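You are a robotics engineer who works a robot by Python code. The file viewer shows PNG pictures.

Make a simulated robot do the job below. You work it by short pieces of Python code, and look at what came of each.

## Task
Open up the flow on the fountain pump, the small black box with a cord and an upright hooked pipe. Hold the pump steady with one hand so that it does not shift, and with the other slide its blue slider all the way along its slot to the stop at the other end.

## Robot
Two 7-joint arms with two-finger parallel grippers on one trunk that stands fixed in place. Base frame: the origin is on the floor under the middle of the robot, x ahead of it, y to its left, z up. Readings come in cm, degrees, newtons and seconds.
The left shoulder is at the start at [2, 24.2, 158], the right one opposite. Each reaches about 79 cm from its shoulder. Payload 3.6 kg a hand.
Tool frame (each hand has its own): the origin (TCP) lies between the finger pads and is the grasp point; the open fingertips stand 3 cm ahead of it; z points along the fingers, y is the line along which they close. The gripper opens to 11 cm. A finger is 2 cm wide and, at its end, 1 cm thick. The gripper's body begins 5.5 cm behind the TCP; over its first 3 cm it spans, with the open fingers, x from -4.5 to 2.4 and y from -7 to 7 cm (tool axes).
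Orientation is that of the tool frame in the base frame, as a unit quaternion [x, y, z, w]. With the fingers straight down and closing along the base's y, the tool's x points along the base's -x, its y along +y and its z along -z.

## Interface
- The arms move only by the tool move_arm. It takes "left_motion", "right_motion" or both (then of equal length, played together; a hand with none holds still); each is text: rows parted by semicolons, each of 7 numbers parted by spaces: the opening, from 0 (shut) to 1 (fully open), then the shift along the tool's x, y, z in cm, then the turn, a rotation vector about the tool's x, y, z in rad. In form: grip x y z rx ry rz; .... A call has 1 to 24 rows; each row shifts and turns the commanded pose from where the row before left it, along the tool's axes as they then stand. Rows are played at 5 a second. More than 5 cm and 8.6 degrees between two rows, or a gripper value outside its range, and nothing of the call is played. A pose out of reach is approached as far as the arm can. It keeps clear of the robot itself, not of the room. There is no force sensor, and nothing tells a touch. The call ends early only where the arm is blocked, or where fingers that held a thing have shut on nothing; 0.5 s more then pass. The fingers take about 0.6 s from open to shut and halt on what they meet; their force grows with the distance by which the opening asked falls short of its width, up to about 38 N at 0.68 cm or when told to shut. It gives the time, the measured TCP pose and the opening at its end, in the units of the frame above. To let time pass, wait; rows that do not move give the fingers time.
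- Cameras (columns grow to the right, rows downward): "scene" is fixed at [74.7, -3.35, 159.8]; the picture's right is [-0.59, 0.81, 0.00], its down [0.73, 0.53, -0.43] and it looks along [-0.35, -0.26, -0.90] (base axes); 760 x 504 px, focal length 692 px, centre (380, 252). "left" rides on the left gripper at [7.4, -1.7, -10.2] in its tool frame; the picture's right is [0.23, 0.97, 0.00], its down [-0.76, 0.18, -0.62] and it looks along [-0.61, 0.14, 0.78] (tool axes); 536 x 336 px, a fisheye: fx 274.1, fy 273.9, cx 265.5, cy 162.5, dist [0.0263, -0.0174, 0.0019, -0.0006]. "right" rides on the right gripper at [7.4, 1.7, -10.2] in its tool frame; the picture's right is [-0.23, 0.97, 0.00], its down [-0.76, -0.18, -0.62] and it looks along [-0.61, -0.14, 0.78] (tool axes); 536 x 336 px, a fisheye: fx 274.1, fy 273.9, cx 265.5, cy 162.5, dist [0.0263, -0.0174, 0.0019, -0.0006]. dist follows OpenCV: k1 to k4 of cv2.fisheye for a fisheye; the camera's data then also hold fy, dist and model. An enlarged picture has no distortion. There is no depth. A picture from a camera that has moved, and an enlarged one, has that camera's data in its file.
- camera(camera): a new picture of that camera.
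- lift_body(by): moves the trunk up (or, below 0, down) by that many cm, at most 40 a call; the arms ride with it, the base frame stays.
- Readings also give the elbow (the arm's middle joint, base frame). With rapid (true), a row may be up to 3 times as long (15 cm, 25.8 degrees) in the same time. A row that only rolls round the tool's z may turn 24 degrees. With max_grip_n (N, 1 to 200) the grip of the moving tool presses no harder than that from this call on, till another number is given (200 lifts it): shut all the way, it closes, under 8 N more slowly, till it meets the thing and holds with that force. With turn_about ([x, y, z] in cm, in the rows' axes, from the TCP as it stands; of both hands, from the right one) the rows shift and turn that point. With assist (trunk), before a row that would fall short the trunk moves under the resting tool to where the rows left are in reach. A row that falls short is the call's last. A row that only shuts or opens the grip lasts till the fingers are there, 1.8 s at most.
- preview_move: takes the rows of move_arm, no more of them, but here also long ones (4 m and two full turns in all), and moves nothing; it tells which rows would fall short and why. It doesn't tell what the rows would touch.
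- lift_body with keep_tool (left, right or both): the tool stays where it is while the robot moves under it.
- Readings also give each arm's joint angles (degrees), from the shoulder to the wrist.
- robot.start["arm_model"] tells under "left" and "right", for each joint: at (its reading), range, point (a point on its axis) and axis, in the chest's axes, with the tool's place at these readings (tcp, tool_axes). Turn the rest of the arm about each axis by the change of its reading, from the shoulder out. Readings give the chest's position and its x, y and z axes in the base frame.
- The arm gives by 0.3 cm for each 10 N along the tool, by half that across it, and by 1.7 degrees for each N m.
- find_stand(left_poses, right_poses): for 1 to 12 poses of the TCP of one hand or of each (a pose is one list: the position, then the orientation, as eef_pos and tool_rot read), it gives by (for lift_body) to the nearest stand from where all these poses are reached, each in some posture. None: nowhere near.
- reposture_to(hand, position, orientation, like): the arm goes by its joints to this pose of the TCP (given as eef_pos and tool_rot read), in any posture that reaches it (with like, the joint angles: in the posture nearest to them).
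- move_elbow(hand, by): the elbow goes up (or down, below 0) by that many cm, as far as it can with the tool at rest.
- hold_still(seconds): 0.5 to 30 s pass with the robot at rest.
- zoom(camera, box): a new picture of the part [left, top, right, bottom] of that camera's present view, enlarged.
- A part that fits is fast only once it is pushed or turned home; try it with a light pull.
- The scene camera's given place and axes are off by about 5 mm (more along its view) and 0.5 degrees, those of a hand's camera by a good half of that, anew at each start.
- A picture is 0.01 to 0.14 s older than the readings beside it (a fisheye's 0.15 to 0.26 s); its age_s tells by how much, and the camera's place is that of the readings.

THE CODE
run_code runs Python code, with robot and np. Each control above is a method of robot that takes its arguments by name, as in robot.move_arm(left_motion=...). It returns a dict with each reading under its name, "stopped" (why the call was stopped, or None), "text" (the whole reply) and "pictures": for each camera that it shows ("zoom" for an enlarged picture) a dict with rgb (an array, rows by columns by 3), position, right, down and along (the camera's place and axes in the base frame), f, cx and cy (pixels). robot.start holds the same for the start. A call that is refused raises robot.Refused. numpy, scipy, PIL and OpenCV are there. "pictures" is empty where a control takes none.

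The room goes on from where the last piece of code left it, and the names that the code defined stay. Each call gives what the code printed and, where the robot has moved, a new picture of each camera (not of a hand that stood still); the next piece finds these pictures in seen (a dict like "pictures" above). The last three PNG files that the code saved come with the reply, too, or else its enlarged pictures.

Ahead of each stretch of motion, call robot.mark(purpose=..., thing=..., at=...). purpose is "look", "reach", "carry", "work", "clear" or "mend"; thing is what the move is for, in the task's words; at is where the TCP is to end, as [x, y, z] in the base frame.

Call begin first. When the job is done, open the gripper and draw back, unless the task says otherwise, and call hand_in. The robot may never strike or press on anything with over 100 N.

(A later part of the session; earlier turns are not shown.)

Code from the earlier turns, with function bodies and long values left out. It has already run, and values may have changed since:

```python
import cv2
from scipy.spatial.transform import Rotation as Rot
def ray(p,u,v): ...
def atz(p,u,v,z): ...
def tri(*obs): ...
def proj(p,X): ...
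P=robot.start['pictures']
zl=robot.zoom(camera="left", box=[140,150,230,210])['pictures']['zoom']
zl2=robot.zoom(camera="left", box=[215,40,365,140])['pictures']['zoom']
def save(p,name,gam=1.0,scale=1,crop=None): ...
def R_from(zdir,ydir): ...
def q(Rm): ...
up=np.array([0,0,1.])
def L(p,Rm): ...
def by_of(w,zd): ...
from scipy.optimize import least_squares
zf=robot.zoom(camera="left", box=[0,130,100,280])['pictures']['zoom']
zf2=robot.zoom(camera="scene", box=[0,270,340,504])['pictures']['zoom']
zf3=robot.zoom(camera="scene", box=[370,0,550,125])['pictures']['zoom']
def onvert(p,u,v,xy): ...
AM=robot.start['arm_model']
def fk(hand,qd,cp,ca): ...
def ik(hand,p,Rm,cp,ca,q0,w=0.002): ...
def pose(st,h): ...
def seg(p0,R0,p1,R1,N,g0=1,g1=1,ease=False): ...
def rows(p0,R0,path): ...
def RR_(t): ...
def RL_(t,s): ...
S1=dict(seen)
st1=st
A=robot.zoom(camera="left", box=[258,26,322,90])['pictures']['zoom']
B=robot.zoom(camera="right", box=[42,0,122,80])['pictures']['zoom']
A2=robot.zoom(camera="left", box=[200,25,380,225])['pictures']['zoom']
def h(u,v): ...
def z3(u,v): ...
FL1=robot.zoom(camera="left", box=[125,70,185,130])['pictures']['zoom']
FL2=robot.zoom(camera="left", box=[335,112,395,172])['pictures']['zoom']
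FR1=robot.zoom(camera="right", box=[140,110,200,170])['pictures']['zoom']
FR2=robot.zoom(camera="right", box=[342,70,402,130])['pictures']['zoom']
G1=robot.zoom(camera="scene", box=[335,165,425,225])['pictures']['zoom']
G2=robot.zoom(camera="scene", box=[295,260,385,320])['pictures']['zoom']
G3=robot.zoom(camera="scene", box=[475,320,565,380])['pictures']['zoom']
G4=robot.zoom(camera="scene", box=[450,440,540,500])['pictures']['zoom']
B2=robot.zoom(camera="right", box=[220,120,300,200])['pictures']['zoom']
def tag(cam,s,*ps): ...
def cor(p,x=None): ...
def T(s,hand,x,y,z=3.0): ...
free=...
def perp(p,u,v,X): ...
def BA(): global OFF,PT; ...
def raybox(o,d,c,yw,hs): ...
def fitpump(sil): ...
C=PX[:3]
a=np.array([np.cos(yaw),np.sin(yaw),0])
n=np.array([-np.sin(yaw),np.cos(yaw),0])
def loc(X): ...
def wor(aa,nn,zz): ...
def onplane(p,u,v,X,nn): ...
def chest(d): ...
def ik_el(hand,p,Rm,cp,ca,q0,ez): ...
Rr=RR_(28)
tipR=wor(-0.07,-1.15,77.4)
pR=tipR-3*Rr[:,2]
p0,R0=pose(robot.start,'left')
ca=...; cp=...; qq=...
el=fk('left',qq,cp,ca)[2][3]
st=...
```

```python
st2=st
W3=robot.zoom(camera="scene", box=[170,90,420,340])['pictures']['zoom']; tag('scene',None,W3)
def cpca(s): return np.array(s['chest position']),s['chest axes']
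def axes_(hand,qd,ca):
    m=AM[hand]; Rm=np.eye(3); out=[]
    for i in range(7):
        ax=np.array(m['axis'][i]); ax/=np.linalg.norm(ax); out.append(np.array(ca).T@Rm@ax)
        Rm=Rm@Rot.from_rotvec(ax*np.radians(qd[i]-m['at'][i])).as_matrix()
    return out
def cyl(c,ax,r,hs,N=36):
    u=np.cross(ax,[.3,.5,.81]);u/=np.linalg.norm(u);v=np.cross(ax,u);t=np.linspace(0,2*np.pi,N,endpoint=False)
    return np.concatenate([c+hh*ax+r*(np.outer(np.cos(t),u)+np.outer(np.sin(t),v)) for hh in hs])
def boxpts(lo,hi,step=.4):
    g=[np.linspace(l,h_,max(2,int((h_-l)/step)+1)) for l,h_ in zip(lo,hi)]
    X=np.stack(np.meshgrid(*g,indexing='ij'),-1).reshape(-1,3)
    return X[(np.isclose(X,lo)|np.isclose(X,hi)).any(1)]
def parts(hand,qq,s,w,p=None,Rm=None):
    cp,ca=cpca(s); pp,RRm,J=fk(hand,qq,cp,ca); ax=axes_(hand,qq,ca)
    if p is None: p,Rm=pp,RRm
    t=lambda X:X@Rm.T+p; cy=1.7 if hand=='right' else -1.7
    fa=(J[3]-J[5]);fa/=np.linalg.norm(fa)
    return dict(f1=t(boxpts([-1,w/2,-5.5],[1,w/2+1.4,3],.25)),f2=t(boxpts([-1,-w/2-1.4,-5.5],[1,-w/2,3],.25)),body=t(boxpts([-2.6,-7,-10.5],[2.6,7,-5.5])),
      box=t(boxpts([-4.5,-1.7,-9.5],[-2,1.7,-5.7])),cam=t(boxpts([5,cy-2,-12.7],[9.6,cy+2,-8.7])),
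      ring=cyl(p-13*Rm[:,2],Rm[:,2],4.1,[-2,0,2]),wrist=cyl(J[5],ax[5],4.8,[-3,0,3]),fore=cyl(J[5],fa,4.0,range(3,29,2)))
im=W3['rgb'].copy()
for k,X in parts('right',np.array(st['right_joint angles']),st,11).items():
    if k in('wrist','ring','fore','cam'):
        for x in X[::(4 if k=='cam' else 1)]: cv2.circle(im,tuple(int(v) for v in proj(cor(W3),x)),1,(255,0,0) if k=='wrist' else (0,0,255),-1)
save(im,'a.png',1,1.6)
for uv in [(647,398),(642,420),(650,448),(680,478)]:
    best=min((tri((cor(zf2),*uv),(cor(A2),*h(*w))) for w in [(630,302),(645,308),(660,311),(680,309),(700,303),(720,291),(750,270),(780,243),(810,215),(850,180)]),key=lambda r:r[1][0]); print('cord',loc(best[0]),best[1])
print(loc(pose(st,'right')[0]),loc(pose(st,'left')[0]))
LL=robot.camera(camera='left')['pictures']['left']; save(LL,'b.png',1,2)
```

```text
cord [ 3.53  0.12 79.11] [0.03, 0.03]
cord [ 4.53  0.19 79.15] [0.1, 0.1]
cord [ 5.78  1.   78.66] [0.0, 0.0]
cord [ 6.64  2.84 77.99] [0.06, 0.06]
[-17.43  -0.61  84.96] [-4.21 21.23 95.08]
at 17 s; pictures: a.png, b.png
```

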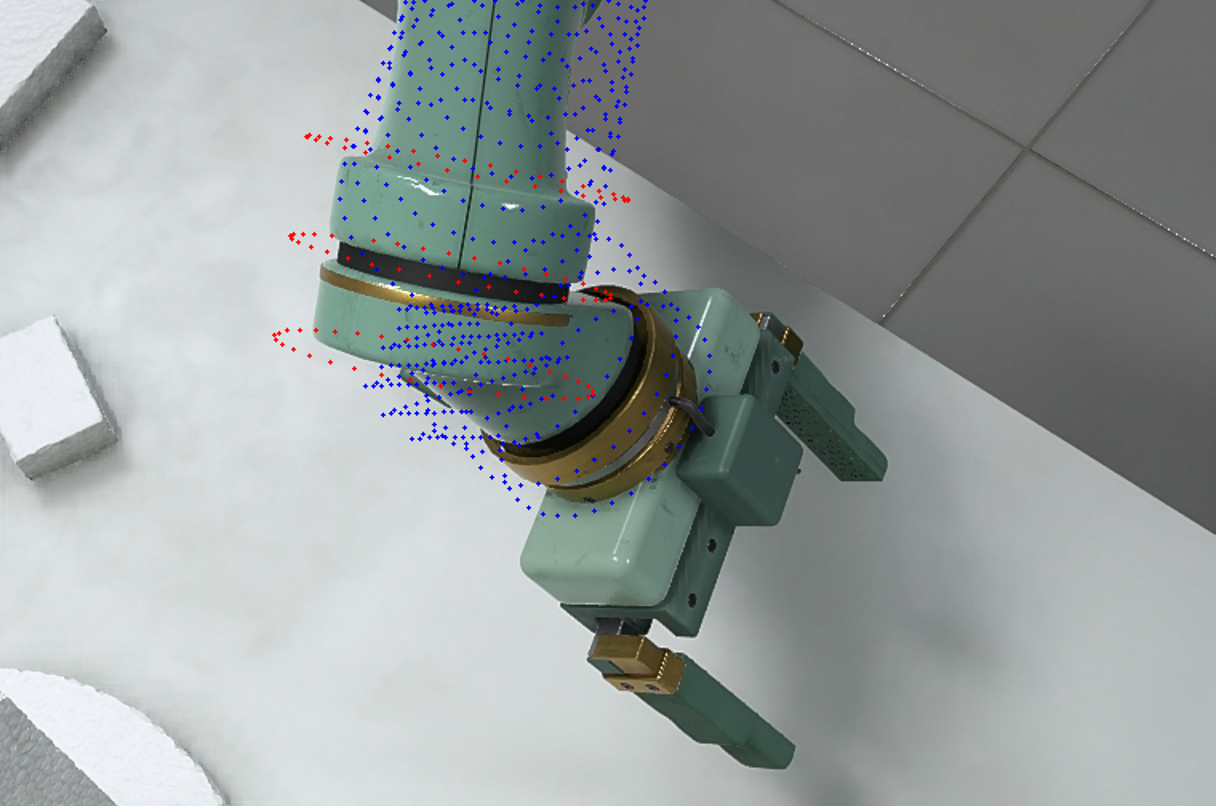

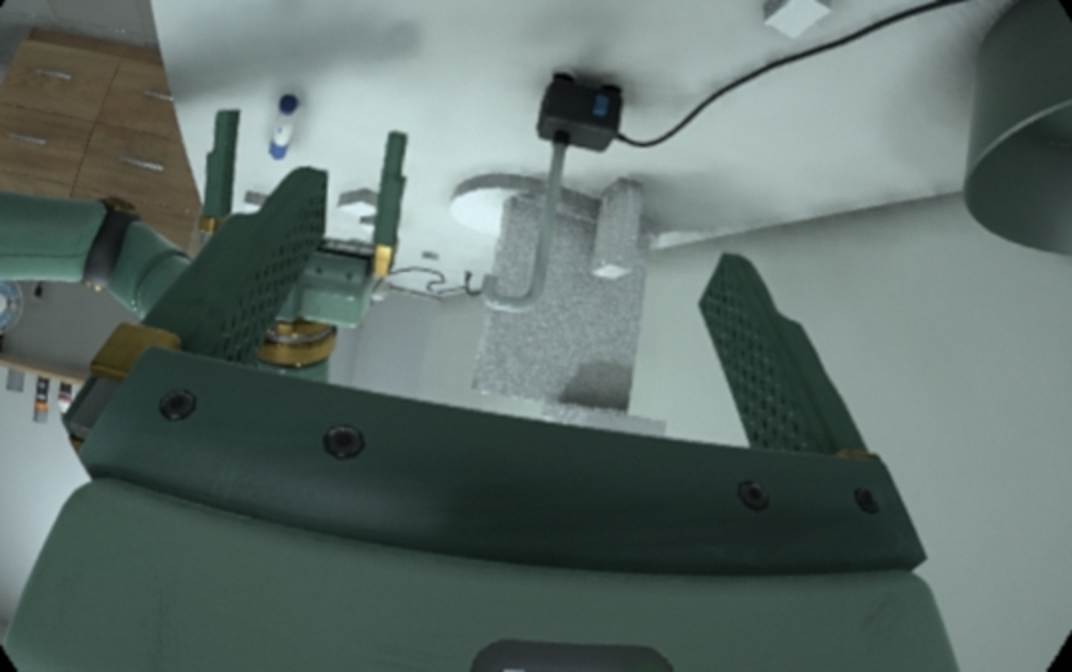

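```python
tag('left',robot.start,zl)
for nm,uv,uv2 in [('b1',(297,282),(140,125)),('b2',(235,335),(114,121))]:
    X,e=tri((cor(zl),*uv),(cor(S1['right']),*uv2)); print(nm,X.round(1),loc(X),e)
from scipy.spatial import cKDTree
from scipy.interpolate import PchipInterpolator
def W_(X): X=np.atleast_2d(X); return np.array([C[0],C[1],0])+X@np.array([a,n,up])
def poly(ps,step=.1):
    return np.concatenate([np.linspace(p,q_,int(np.linalg.norm(np.subtract(p,q_))/step)+2) for p,q_ in zip(ps[:-1],ps[1:])])
wd=np.array([np.cos(.1),np.sin(.1),0]); wn=np.cross(up,wd); WB=np.array([wd,wn,up])
OB={'pipe':(W_(poly([(-1,0,79.6),(-1,0,91.7),(-4,0,91.7),(-4,0,90.1)])),.4),'collar':(W_(poly([(-1,0,79.6),(-1,0,80.6)])),.53),
'pump':(W_(boxpts([-2.25,-1.5,76.6],[2.12,1.5,79.2],.15)),.47),'cord':(W_(poly([(2.6,0,78.95),(4.5,.1,79.1),(5.8,1,78.7),(6.6,2.8,78),(8,8,76.4)])),.3),
'wall':(boxpts([0,-3,78],[17,0,97.6])@WB+[70.3,-38.8,0],0),'roof':(boxpts([0,-10,97.4],[12,0,99])@WB+[77.6,-31.6,0],0),
'pillar':(W_(boxpts([6.3,-17.5,76],[9.3,-12.6,84.8])),0),'blocks':(boxpts([62,-8,76],[74,5,79]),0)}
KD={k:(cKDTree(v[0]),v[1]) for k,v in OB.items()}
def check(hand,s,path,sub=3,thr=3.5):
    p0,R0=pose(s,hand); g0=s[hand+'_grip_width']/11; qq=np.array(s[hand+'_joint angles']); best={}; cp,ca=cpca(s); emax=0; elz=999
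    for i,(p1,R1,g1) in enumerate(path):
        for p,Rm,g in seg(p0,R0,p1,R1,sub,g0,g1):
            qq,e=ik(hand,p,Rm,cp,ca,qq); emax=max(emax,e); elz=min(elz,fk(hand,qq,cp,ca)[2][3][2])
            for k,X in parts(hand,qq,s,g*11,p,Rm).items():
                ds={o:kd.query(X)[0].min()-r for o,(kd,r) in KD.items()}; ds['table']=X[:,2].min()-76.12
                for o,d in ds.items():
                    if d<best.get((k,o),(thr,))[0]: best[(k,o)]=(round(float(d),2),i)
        p0,R0,g0=p1,R1,g1
    print(hand,qq.round(0),'err',round(emax,2),'elbow min z',round(elz,1),best)
def spline(keys,ts,N,Rf):
    f=PchipInterpolator(ts,np.array(keys,float)); return [(wor(*v[:3]),Rf(v[3]),v[4]/11) for v in f(np.linspace(0,1,N+1)[1:])]
tR=31
Rr=RR_(tR); pR=wor(-0.07,-1.15,77.4)-3*Rr[:,2]; lR=loc(pR); print(lR)
pathR=spline([[*loc(pose(st,'right')[0]),30,11],[-9.5,-3.9,84.6,tR,11],[-4.8,-3.9,84.2,tR,11],[-1.2,-3.2,83.6,tR,10.5],[-0.07,-3.0,82.6,tR,8.5]],[0,.35,.6,.84,1],14,RR_)
check('right',st,pathR+seg(pathR[-1][0],Rr,pR,Rr,4,8.5/11,7/11))
pathL=spline([[*loc(pose(st,'left')[0]),45,11],[-1.5,14,88.5,45,7],[0.4,8.5,83.2,45,3.5]],[0,.5,1],14,lambda t:RL_(t,1))
check('left',st,pathL)
M=dict(right_motion=rows(*pose(st,'right'),pathR),left_motion=rows(*pose(st,'left'),pathL))
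print(robot.preview_move(**M)['text'])
M2=dict(right_motion=rows(*pose(st,'right'),pathR+[(pR,Rr,.48)]*3),left_motion=rows(*pose(st,'left'),pathL+[pathL[-1],(wor(.4,4.9,79.5),RL_(45,1),.3),(wor(-2.4,4.9,79.5),RL_(45,1),.3)]))
print(robot.preview_move(**M2)['text'])
```

```text
b1 [64.3 -1.5 77.1] [ 4.74 18.37 77.1 ] [0.12, 0.12]
b2 [67.8 -3.6 77.1] [ 7.35 15.24 77.06] [0.15, 0.15]
[-7.000e-02 -2.700e+00  7.997e+01]
right [  93.   30.  -45.   60.  140. -136.  -32.] err 0.0 elbow min z 88.8 {('f2', 'pump'): (0.84, 17), ('f2', 'pipe'): (1.1, 6), ('f2', 'collar'): (1.75, 6), ('box', 'pipe'): (1.38, 17), ('wrist', 'wall'): (0.53, 9), ('cam', 'wall'): (0.41, 9), ('f2', 'cord'): (0.18, 16), ('fore', 'wall'): (2.59, 13), ('body', 'pipe'): (2.9, 17), ('f1', 'pump'): (0.85, 17), ('wrist', 'roof'): (1.88, 16), ('f1', 'collar'): (2.27, 17), ('f1', 'pipe'): (2.4, 17), ('f1', 'table'): (0.76, 17), ('f2', 'table'): (0.76, 17), ('body', 'pillar'): (3.41, 17)}
left [ 87.   1. -53.  82.  85. -87.  19.] err 0.0 elbow min z 84.6 {}
every row is in reach
every row is in reach
at 17 s; pictures: scene
```

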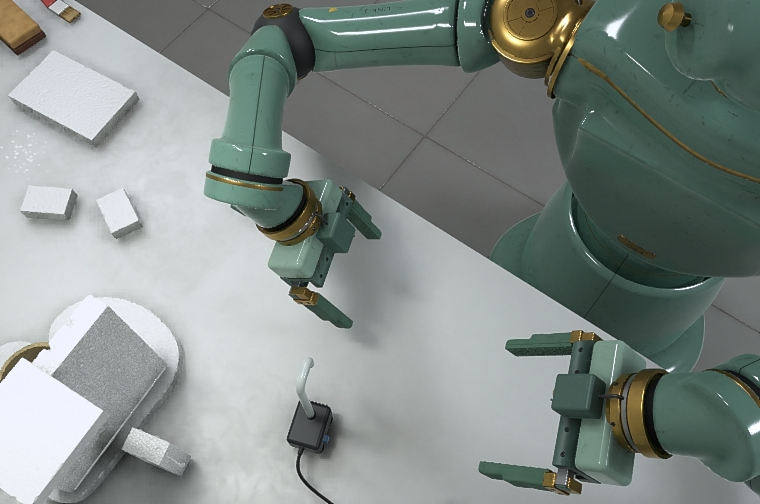

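```python
tR=28
Rr=RR_(tR); pR=wor(-0.07,-1.22,77.45)-3*Rr[:,2]; lR=loc(pR); print(lR,pR)
pathR=spline([[*loc(pose(st,'right')[0]),30,11],[-9.5,-3.7,84.6,26,11],[-4.8,-3.7,84.2,25,11],[-1.2,-3.6,83.4,25,10.5],[-0.07,-3.6,82.0,26,8.5]],[0,.35,.6,.84,1],14,RR_)
check('right',st,pathR+seg(pathR[-1][0],pathR[-1][1],pR,Rr,4,8.5/11,7/11))
qq=np.array(st['left_joint angles']); cp,ca=cpca(st)
for dz in (4,7,10):
    q2=ik_el('left',*pose(st,'left'),cp,ca,qq,st['left_elbow'][2]+dz); s2=dict(st); s2['left_joint angles']=q2; print(q2.round(0))
    check('left',s2,pathL+[(wor(.4,4.95,79.5),RL_(45,1),.3),(wor(-2.4,4.95,79.5),RL_(45,1),.3)],sub=1)
```

```text
[-7.00e-02 -2.63e+00  8.01e+01] [ 66.9334715  -22.87816893  80.09884278]
right [  93.   30.  -45.   62.  138. -137.  -30.] err 0.0 elbow min z 88.9 {('body', 'pipe'): (2.52, 17), ('f2', 'pump'): (0.84, 17), ('f2', 'pipe'): (1.1, 5), ('f2', 'collar'): (1.6, 6), ('box', 'pipe'): (0.93, 17), ('wrist', 'wall'): (2.43, 9), ('f2', 'cord'): (0.55, 17), ('cam', 'wall'): (0.97, 13), ('f1', 'pump'): (0.85, 17), ('f1', 'table'): (0.86, 17), ('f2', 'table'): (0.86, 17), ('wrist', 'roof'): (2.18, 16), ('fore', 'wall'): (3.27, 13), ('f1', 'pipe'): (2.39, 17), ('f1', 'collar'): (2.26, 17)}
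[106.  26. -59. 112. 110. -89.  39.]
left [ 91.  -0. -67.  78.  83. -72.  20.] err 0.0 elbow min z 86.2 {('f1', 'collar'): (2.09, 15), ('f1', 'pump'): (0.15, 15), ('f1', 'cord'): (1.98, 14), ('f1', 'table'): (0.55, 14), ('f2', 'pipe'): (2.22, 14), ('f2', 'collar'): (2.09, 14), ('f2', 'pump'): (0.15, 14), ('f2', 'table'): (0.55, 14), ('body', 'blocks'): (2.56, 14), ('cam', 'blocks'): (1.26, 14), ('cam', 'table'): (2.74, 14), ('f1', 'pipe'): (2.22, 15)}
[112.  29. -67. 112. 110. -80.  37.]
left [ 97.   2. -75.  78.  86. -65.  20.] err 0.0 elbow min z 88.7 {('f1', 'collar'): (2.09, 15), ('f1', 'pump'): (0.15, 15), ('f1', 'cord'): (1.98, 14), ('f1', 'table'): (0.55, 14), ('f2', 'pipe'): (2.22, 14), ('f2', 'collar'): (2.09, 14), ('f2', 'pump'): (0.15, 14), ('f2', 'table'): (0.55, 14), ('body', 'blocks'): (2.56, 14), ('cam', 'blocks'): (1.26, 14), ('cam', 'table'): (2.74, 14), ('f1', 'pipe'): (2.22, 15)}
[119.  31. -75. 112. 111. -71.  34.]
left [103.   3. -83.  78.  90. -58.  21.] err 0.0 elbow min z 91.3 {('f1', 'collar'): (2.09, 15), ('f1', 'pump'): (0.15, 15), ('f1', 'cord'): (1.98, 14), ('f1', 'table'): (0.55, 14), ('f2', 'pipe'): (2.22, 14), ('f2', 'collar'): (2.09, 14), ('f2', 'pump'): (0.15, 14), ('f2', 'table'): (0.55, 14), ('body', 'blocks'): (2.56, 14), ('cam', 'blocks'): (1.26, 14), ('cam', 'table'): (2.74, 14), ('f1', 'pipe'): (2.22, 15)}
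at 17 s; pictures: none, as the robot has not moved
```

```python
robot.mark(purpose="reach", thing="fountain pump", at=[float(v) for v in pR.round(1)])
st=robot.move_elbow(hand="left", by=7); print(st['left_elbow'],st['stopped'])
pathR=spline([[*loc(pose(st,'right')[0]),30,11],[-9.5,-3.7,84.6,26,11],[-4.8,-3.7,84.2,25,11],[-1.2,-3.5,83.4,25,10.5],[-0.07,-3.45,82.0,26,8.5]],[0,.35,.6,.84,1],15,RR_)
pathL=spline([[*loc(pose(st,'left')[0]),45,11],[-1.5,14,88.5,45,7.5],[-0.2,8.0,82.8,45,4.0]],[0,.5,1],15,lambda t:RL_(t,1))
M=dict(right_motion=rows(*pose(st,'right'),pathR),left_motion=rows(*pose(st,'left'),pathL))
pv=robot.preview_move(**M); print(pv['text'])
if 'every row is in reach' in pv['text'] and st['left_elbow'][2]>94:
    st=robot.move_arm(**M); print(st['text'])
    print(loc(pose(st,'right')[0]),loc(pose(st,'left')[0]))
```

```text
[44.53, 37.07, 97.55] None
every row is in reach
clock: 21.9
left_eef_pos: [63.1, -12.81, 82.84]
left_tool_rot: [0.527, 0.76, -0.22, 0.311]
left_grip_width: 3.99
left_joint angles: [100.6, 7.8, -73.0, 83.1, 92.7, -68.7, 21.4]
left_elbow: [46.91, 25.69, 90.19]
right_eef_pos: [67.1, -23.57, 82.25]
right_tool_rot: [0.8, -0.557, -0.184, -0.127]
right_grip_width: 8.52
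right_joint angles: [96.3, 31.0, -47.5, 62.3, 141.2, -140.0, -26.8]
right_elbow: [43.47, -38.32, 90.23]
left joints allow a turn about the tool's z of: [190.0, -150.0]
right joints allow a turn about the tool's z of: [230.0, -160.0]
trunk travel left (down, up): [-8.7, 67.6]
chest position: [14.28, -0.04, 97.54]
chest axes: [[0.9182, 0.0, -0.396], [0.0, 1.0, 0.0001], [0.396, -0.0001, 0.9182]]
[-0.15 -3.34 82.25] [-0.22  8.14 82.84]
at 22 s; pictures: scene, right, left
```

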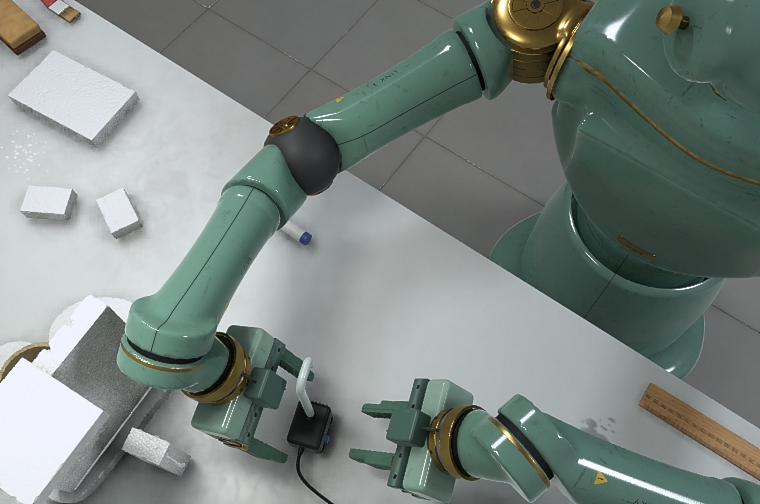

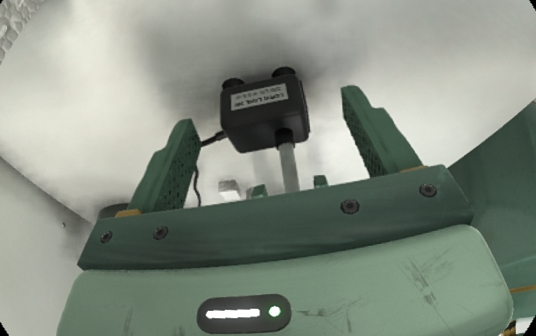

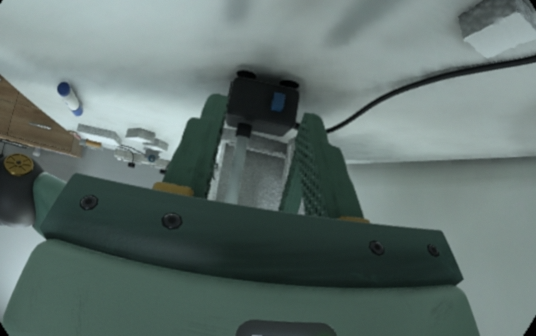

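```python
st3=st
A3=robot.zoom(camera="left", box=[218,58,308,148])['pictures']['zoom']; tag('left',st,A3)
B3=robot.zoom(camera="right", box=[205,55,320,170])['pictures']['zoom']; tag('right',st,B3)
Z4=robot.zoom(camera="scene", box=[280,395,345,460])['pictures']['zoom']; tag('scene',st,Z4)
save(A3,'a.png',0.55,2); save(B3,'b.png',0.55,2); save(Z4,'c.png',0.55,2,(150,0,600,504))
for k in ('k1','k2','k3','r1','r7','rel'): print(k,(2*proj(cor(A3),PT[k])).round(0),(2*proj(cor(B3),PT[k])).round(0))
```

```text
k1 [752. 620.] [503. 895.]
k2 [633. 593.] [589. 874.]
k3 [780. 442.] [492. 776.]
r1 [ 92. 613.] [983. 783.]
r7 [ 86. 733.] [967. 595.]
rel [959. 832.] [153. 830.]
at 22 s; pictures: a.png, b.png, c.png
```

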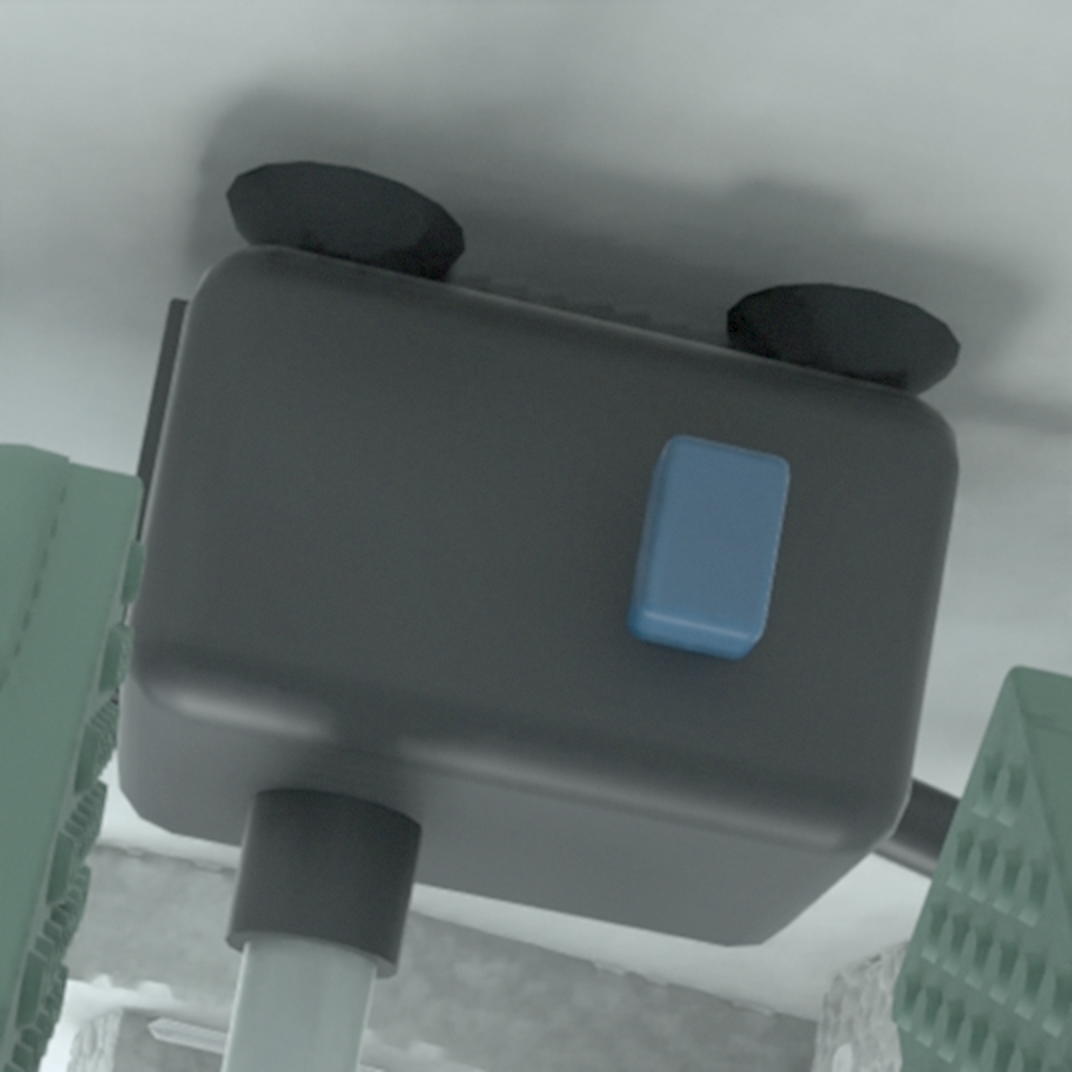

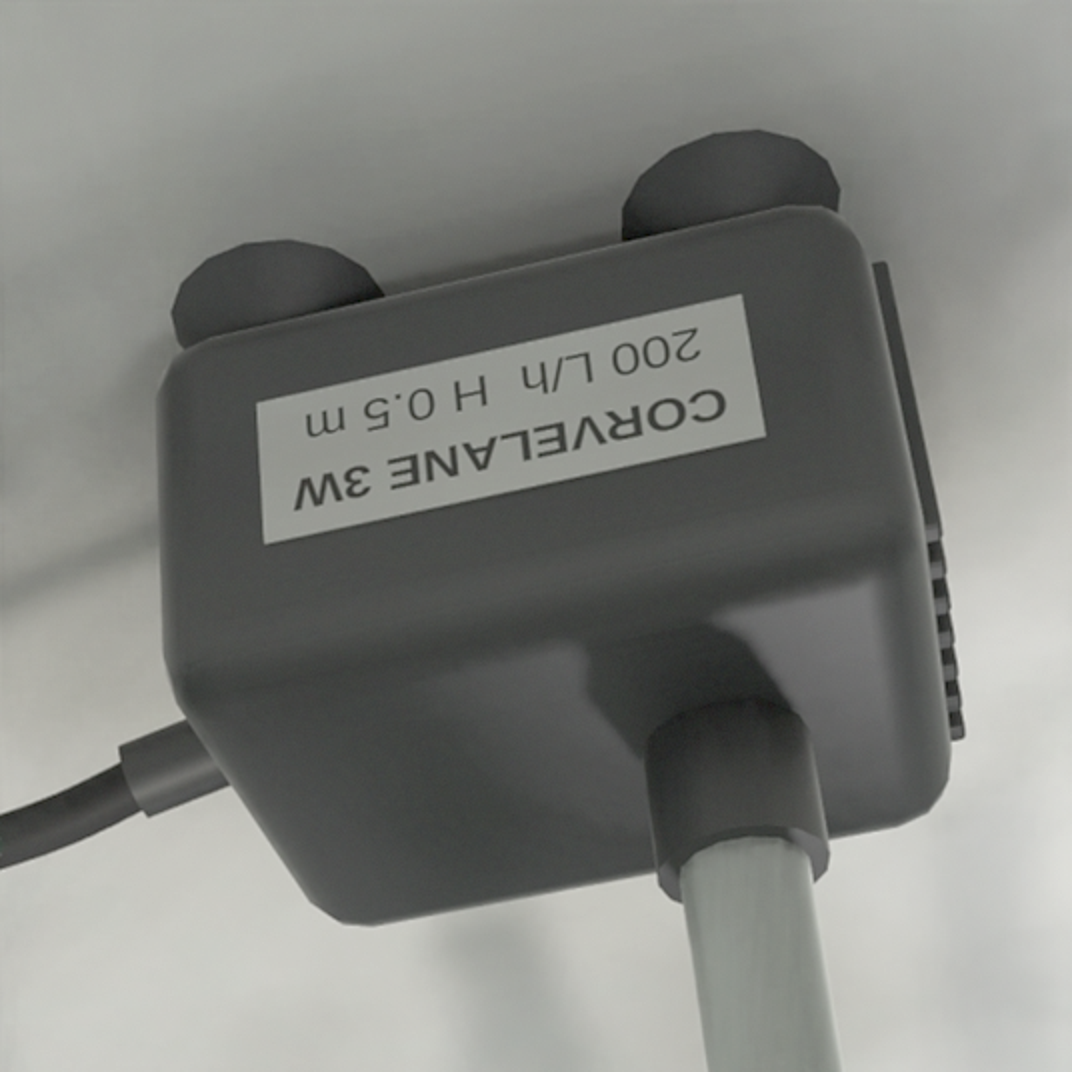

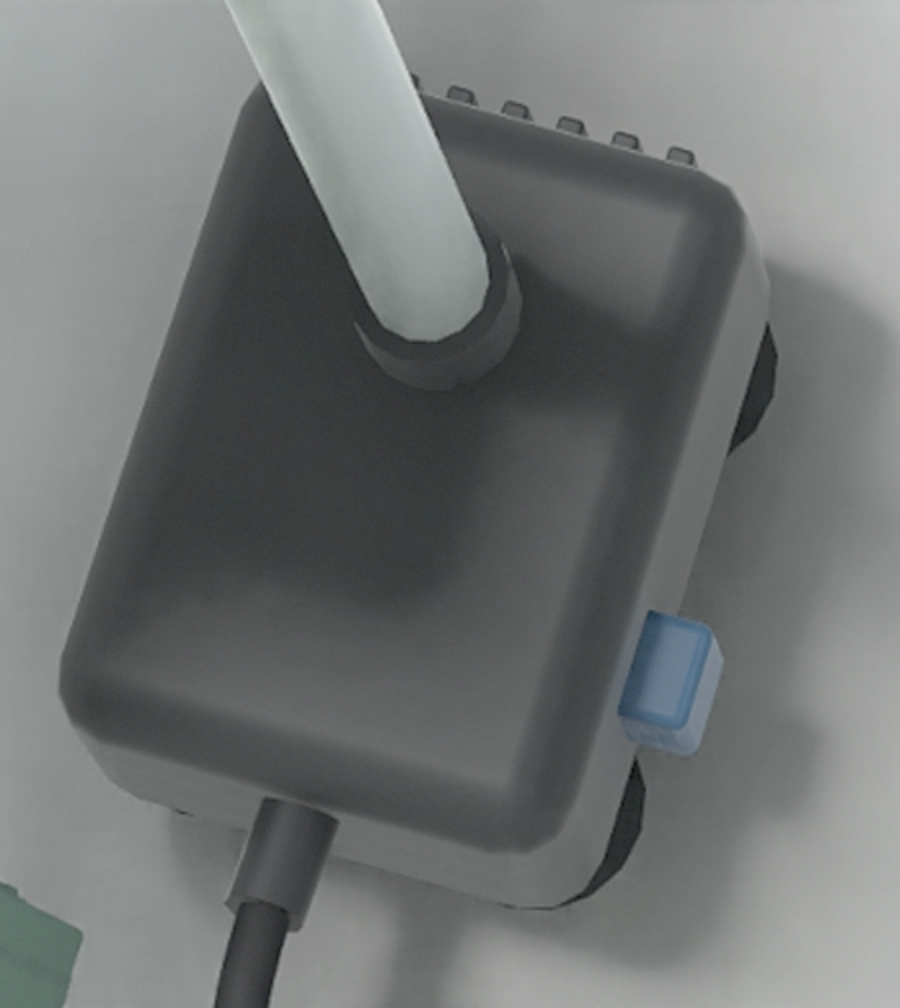

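```python
G5=robot.zoom(camera="scene", box=[245,350,405,480])['pictures']['zoom']; tag('scene',st,G5)
im=cv2.resize(G5['rgb'],None,fx=2,fy=2,interpolation=cv2.INTER_CUBIC)
for hand in ('left','right'):
    w=st[hand+'_grip_width']/2
    for x in(-1,1):
        for y in(-w,w): cv2.circle(im,tuple(int(round(v)) for v in 2*proj(cor(G5),T(st,hand,x,y))),2,(255,0,0),-1)
save(im,'a.png',.8)
free['k1'].append((A3,*h(757,628))); free['k2'].append((A3,*h(638,605))); free['k3'].append((A3,*h(787,457)))
free['r1'].append((B3,*h(964,740))); free['r7'].append((B3,*h(941,533))); free['rel'].append((B3,*h(132,781)))
free['l1']=[(B,*h(608,452)),(B3,*h(741,294))]; free['l2']=[(B,*h(589,518)),(B3,*h(765,436))]
free['l3']=[(B,*h(385,529)),(B3,*h(256,403))]; free['l4']=[(B,*h(360,596)),(B3,*h(264,545))]
BA()
for k in PT: print(k,loc(PT[k]))
for p_,hand,s in [(B,'right',st1),(B3,'right',st3),(A,'left',st1),(A3,'left',st3)]:
    pp,Rm=pose(s,hand); print((Rm.T@(p_['position']-pp)).round(2))
```

```text
cost 36.05729082116404
[[-5.616e-01 -7.996e-01 -6.246e-01 -9.000e-04 -9.300e-03 -8.100e-03]
 [-4.422e-01  1.985e-01  1.862e-01  2.900e-03  1.210e-02  5.300e-03]
 [ 1.065e-01 -1.000e-02 -1.473e-01 -7.000e-04 -3.400e-03  8.800e-03]]
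[0.01, 0.06, 0.03, 0.06, 0.01, 0.08, 0.11, 0.05, 0.05, 0.06, 0.13, 0.03, 0.04, 0.09, 0.06, 0.16]
k1 [ 66.52 -17.7   78.6 ] [0.06, 0.03, 0.05]
k2 [ 65.84 -18.    78.59] [0.07, 0.03, 0.06]
k3 [ 66.52 -17.7   77.46] [0.08, 0.02, 0.07]
r1 [ 63.21 -20.2   78.92] [0.03, 0.05, 0.03, 0.07]
r7 [ 64.12 -22.67  78.94] [0.05, 0.08, 0.09]
rel [ 69.42 -19.42  78.69] [0.07, 0.07, 0.06]
hook [ 62.44 -21.94  90.11] [0.06, 0.05, 0.01]
wt [ 70.43 -39.39  97.36] [0.0, 0.0]
wb [ 70.6  -39.02  77.58] [0.07, 0.11, 0.14]
s1 [44.4   7.81 75.8 ] [0.02, 0.03, 0.02]
s2 [47.45 10.24 75.79] [0.03, 0.03, 0.01]
s3 [49.27  8.17 75.8 ] [0.04, 0.03, 0.03]
s4 [45.8   7.53 75.79] [0.01, 0.02, 0.02]
s5 [48.88  9.99 75.78] [0.02, 0.03, 0.02]
l1 [ 65.32 -22.95  77.12] [0.03, 0.03]
l2 [ 65.32 -22.93  78.29] [0.03, 0.03]
l3 [ 68.52 -21.77  77.08] [0.04, 0.04]
l4 [ 68.52 -21.75  78.28] [0.05, 0.05]
k1 [ 1.32  2.37 78.6 ]
k2 [ 0.57  2.33 78.59]
k3 [ 1.32  2.38 77.46]
r1 [-2.65  1.16 78.92]
r7 [-2.64 -1.47 78.94]
rel [ 3.45 -0.23 78.69]
hook [-3.97 -0.2  90.11]
wt [ -2.45 -19.34  97.36]
wb [ -2.16 -19.05  77.58]
s1 [-10.72  33.92  75.8 ]
s2 [-7.03 35.16 75.79]
s3 [-6.03 32.6  75.8 ]
s4 [-9.51 33.18 75.79]
s5 [-5.77 34.43 75.78]
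l1 [-1.61 -2.14 77.12]
l2 [-1.6  -2.12 78.29]
l3 [ 1.8  -2.13 77.08]
l4 [ 1.81 -2.12 78.28]
[  7.26   1.75 -10.42]
[  7.52   1.79 -10.16]
[  7.52  -1.64 -10.2 ]
[  7.36  -1.73 -10.27]
at 22 s; pictures: a.png
```

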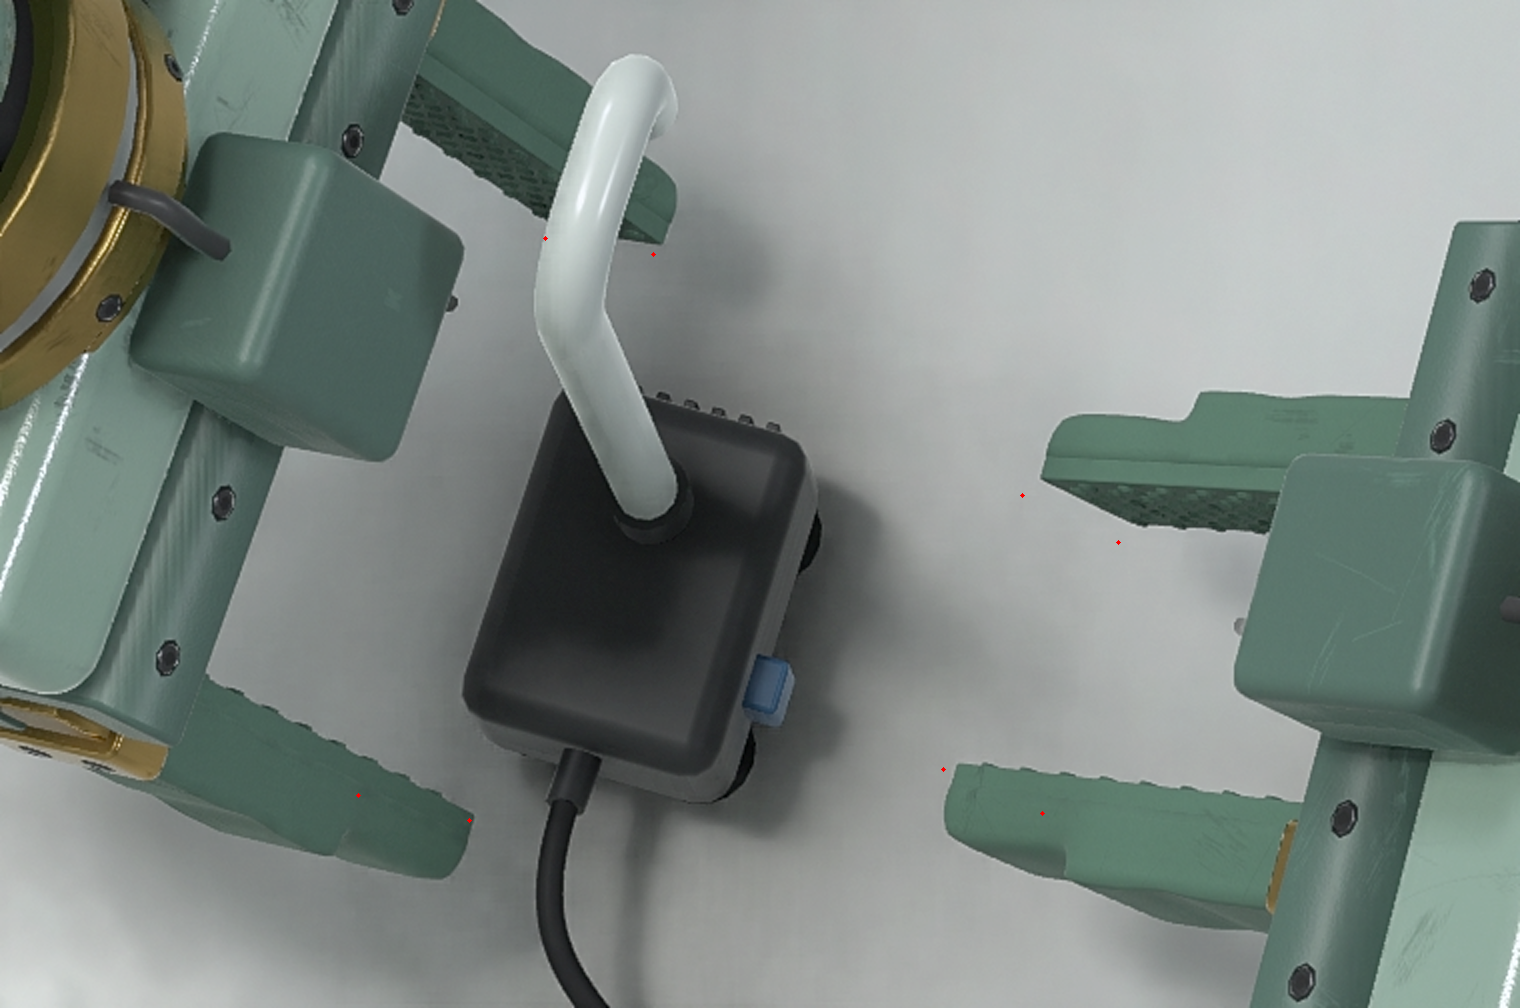

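```python
states={0:robot.start,1:st1,3:st3}
for p in (zl2,zf,P['left'],P['right']): p['sid']=0
for p in (A,A2,FL1,FL2,S1['left'],B,B2,FR1,FR2,S1['right']): p['sid']=1
for p in (A3,B3): p['sid']=3
kn=[(FL1,357,172,1,'left',1,-5.5),(FL1,361,415,1,'left',-1,-5.5),(FL2,230,153,1,'left',1,5.5),(FL2,122,356,1,'left',-1,5.5),
(FR1,297,144,1,'right',1,-5.5),(FR1,399,342,1,'right',-1,-5.5),(FR2,176,161,1,'right',1,5.5),(FR2,175,396,1,'right',-1,5.5),
(G1,374,328,1,'right',-1,5.5),(G1,256,333,1,'right',1,5.5),(G2,462,277,1,'right',-1,-5.5),(G3,245,247,1,'left',-1,-5.5),(G3,338,312,1,'left',1,-5.5),(G4,253,184,1,'left',-1,5.5),
(zf3,142,266,0,'right',-1,-5.5),(zf3,498,465,0,'right',-1,5.5),
(G5,*h(663,244),3,'right',-1,4.25),(G5,*h(474,816),3,'right',-1,-4.25),(G5,*h(1040,477),3,'left',-1,-2),(G5,*h(1139,526),3,'left',1,-2),(G5,*h(957,764),3,'left',-1,2),(A3,*h(143,478),3,'left',1,-2),(A3,*h(1011,664),3,'left',1,2)]
base={(0,'left'):P['left'],(0,'right'):P['right'],(1,'left'):S1['left'],(1,'right'):S1['right'],(3,'left'):seen['left'],(3,'right'):seen['right']}
def camM(p): return np.column_stack([p['right'],p['down'],p['along']])
for (sid,hand),p in base.items():
    pp,Rm=pose(states[sid],hand); print(sid,hand,(Rm.T@(p['position']-pp)).round(2),(Rm.T@camM(p)).T.round(3).tolist())
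def BA2(verbose=True):
    global PT,TP,XO,keys_,cor2
    names=list(free); keys_=list(base); nk=len(keys_)
    mount={}
    for hand in('left','right'):
        ks=[k for k in keys_ if k[1]==hand]
        mount[hand]=Rot.from_matrix([pose(states[k[0]],hand)[1].T@camM(base[k]) for k in ks]).mean().as_matrix()
    nom={}
    for k in keys_:
        Rm=camM(base[k])@mount[k[1]].T; nom[k]=(base[k]['position']-Rm@np.array([7.4,1.7 if k[1]=='right' else -1.7,-10.22]),Rm)
    sg=np.r_[[.5,.5,.8],[.009]*3,([.3]*3+[.005]*3)*2,([.08]*3+[.002]*3)*nk,[.1]*3]; m=len(sg)
    def dpose(k,x): i=18+6*keys_.index(k); return x[i:i+3],Rot.from_rotvec(x[i+3:i+6]).as_matrix()
    def c2(p,x):
        c=cor(p,x)
        if p['cam']!='scene':
            k=(p['sid'],p['cam']); dt,dR=dpose(k,x); c['position']=nom[k][0]+dt+dR@(c['position']-nom[k][0])
            for kk in('right','down','along'): c[kk]=dR@c[kk]
        return c
    def tp(k,x): dt,dR=dpose(k,x); return nom[k][0]+dt,dR@nom[k][1]
    def f(x):
        r=[x[:m]/sg]; e=x[m-3:m]
        for k in keys_: r.append((tp(k,x)[0]-pose(states[k[0]],k[1])[0])/.1)
        for p,u,v,sid,hand,xx,yy in kn:
            pp,Rm=tp((sid,hand),x); r.append(perp(c2(p,x),u,v,pp+Rm@np.array([xx+np.sign(xx)*e[0],yy+np.sign(yy)*e[1],3+e[2]]))/.04)
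        for i,k in enumerate(names):
            for p,u,v in free[k]: r.append(perp(c2(p,x),u,v,x[m+3*i:m+3+3*i])/(0.15 if k in('wt','wb','hook') else 0.04))
        return np.concatenate(r)
    X0=np.concatenate([tri(*free[k])[0] for k in names])
    s=least_squares(f,np.r_[np.zeros(m),X0],x_scale=np.r_[sg,np.ones(len(X0))*.3],max_nfev=8)
    XO=s.x; PT={k:s.x[m+3*i:m+3+3*i] for i,k in enumerate(names)}; TP={k:tp(k,s.x) for k in keys_}; cor2=lambda p:c2(p,XO)
    print('cost',s.cost,'tip',s.x[m-3:m].round(2))
    for k in keys_: print(k,'d',dpose(k,s.x)[0].round(2),'fit',loc(TP[k][0]),'read',loc(pose(states[k[0]],k[1])[0]))
    for k in names:
        if k[0] in 'krl' or k=='s1': print(k,loc(PT[k]),[round(float(np.linalg.norm(perp(cor2(p),u,v,PT[k]))),2) for p,u,v in free[k]])
np.set_printoptions(suppress=True)
BA2()
```

```text
0 left [  7.15  -1.56 -10.28] [[0.228, 0.974, 0.001], [-0.762, 0.179, -0.623], [-0.606, 0.141, 0.783]]
0 right [  7.32   1.67 -10.19] [[-0.228, 0.974, 0.0], [-0.761, -0.178, -0.624], [-0.607, -0.142, 0.782]]
1 left [  7.52  -1.64 -10.2 ] [[0.228, 0.974, 0.002], [-0.76, 0.179, -0.624], [-0.608, 0.14, 0.781]]
1 right [  7.26   1.75 -10.42] [[-0.228, 0.974, 0.004], [-0.762, -0.175, -0.624], [-0.607, -0.145, 0.782]]
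3 left [  7.36  -1.73 -10.27] [[0.227, 0.974, -0.001], [-0.763, 0.177, -0.622], [-0.606, 0.142, 0.783]]
3 right [  7.52   1.79 -10.16] [[-0.228, 0.974, -0.0], [-0.761, -0.178, -0.624], [-0.608, -0.142, 0.782]]
cost 23.374256066206026 tip [-0.02  0.08 -0.06]
(0, 'left') d [-0.12 -0.08 -0.04] fit [-20.62  36.46 104.81] read [-20.76  36.45 104.79]
(0, 'right') d [-0.1   0.03  0.05] fit [-34.29   6.26 103.57] read [-34.29   6.24 103.55]
(1, 'left') d [ 0.04 -0.04  0.02] fit [-4.07 21.11 94.98] read [-4.15 21.09 95.04]
(1, 'right') d [ 0.07 -0.04 -0.16] fit [-17.47  -0.63  93.9 ] read [-17.49  -0.58  93.82]
(3, 'left') d [-0.06  0.03  0.04] fit [-0.28  8.2  82.92] read [-0.22  8.14 82.84]
(3, 'right') d [0.07 0.08 0.04] fit [-0.17 -3.37 82.19] read [-0.15 -3.34 82.25]
k1 [ 1.39  2.36 78.65] [0.02, 0.02, 0.03]
k2 [ 0.64  2.31 78.65] [0.01, 0.02, 0.03]
k3 [ 1.39  2.36 77.51] [0.0, 0.01, 0.01]
r1 [-2.56  1.17 79.15] [0.03, 0.02, 0.02, 0.02]
r7 [-2.55 -1.48 79.18] [0.01, 0.02, 0.02]
rel [ 3.55 -0.15 78.95] [0.01, 0.01, 0.01]
s1 [-10.77  33.91  76.  ] [0.02, 0.03, 0.02]
l1 [-1.55 -2.23 77.47] [0.0, 0.0]
l2 [-1.55 -2.21 78.65] [0.01, 0.01]
l3 [ 1.85 -2.19 77.46] [0.01, 0.01]
l4 [ 1.85 -2.19 78.66] [0.01, 0.01]
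at 22 s; pictures: none, as the robot has not moved
```

```python
C=C+0.14*a-0.17*n
Rr=RR_(28); pR=wor(-0.05,-1.2,77.45)-3*Rr[:,2]
RLw=RL_(45,1); pL1=wor(-0.25,5.9,79.9)
p0,R0=TP[(3,'right')]; l0,RL0=TP[(3,'left')]
pathR=seg(p0,R0,pR,Rr,5,8.5/11,6.6/11,ease=True)+[(pR,Rr,6.0/11),(pR,Rr,0),(pR,Rr,0)]
pathL=seg(l0,RL0,pL1,RLw,6,4/11,4/11,ease=True)+[(pL1,RLw,4/11)]*2
M=dict(right_motion=rows(p0,R0,pathR),left_motion=rows(l0,RL0,pathL))
pv=robot.preview_move(**M); print(pv['text'])
if 'every row is in reach' in pv['text']:
    robot.mark(purpose="reach", thing="fountain pump", at=[float(v) for v in pR.round(1)])
    st=robot.move_arm(**M,max_grip_n=25); print(st['text'])
    print(loc(pose(st,'right')[0]),loc(pR),loc(pose(st,'left')[0]),loc(pL1))
    st4=st
    Z5=robot.zoom(camera="scene", box=[280,395,345,460])['pictures']['zoom']; tag('scene',st,Z5)
    A4=robot.zoom(camera="left", box=[205,70,325,190])['pictures']['zoom']; tag('left',st,A4)
    save(Z5,'a.png',0.55,2); save(A4,'b.png',0.55,2)
```

```text
every row is in reach
clock: 25.0
left_eef_pos: [64.02, -14.99, 79.82]
left_tool_rot: [0.531, 0.756, -0.219, 0.313]
left_grip_width: 3.99
left_joint angles: [97.7, 3.2, -73.6, 76.0, 89.8, -65.2, 16.0]
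left_elbow: [46.46, 22.68, 88.92]
right_eef_pos: [66.96, -22.93, 80.06]
right_tool_rot: [0.794, -0.557, -0.199, -0.142]
right_grip_width: 5.14
right_joint angles: [92.9, 30.3, -45.2, 62.2, 138.2, -137.0, -29.6]
right_elbow: [42.91, -38.02, 88.58]
left joints allow a turn about the tool's z of: [180.0, -150.0]
right joints allow a turn about the tool's z of: [230.0, -160.0]
trunk travel left (down, up): [-8.7, 67.6]
chest position: [14.35, 0.0, 97.47]
chest axes: [[0.9182, 0.0001, -0.3962], [0.0, 1.0, 0.0002], [0.3962, -0.0002, 0.9182]]
[-0.2  -2.52 80.06] [-0.05 -2.61 80.1 ] [-0.24  5.95 79.82] [-0.25  5.9  79.9 ]
at 25 s; pictures: scene, right, left, a.png, b.png
```

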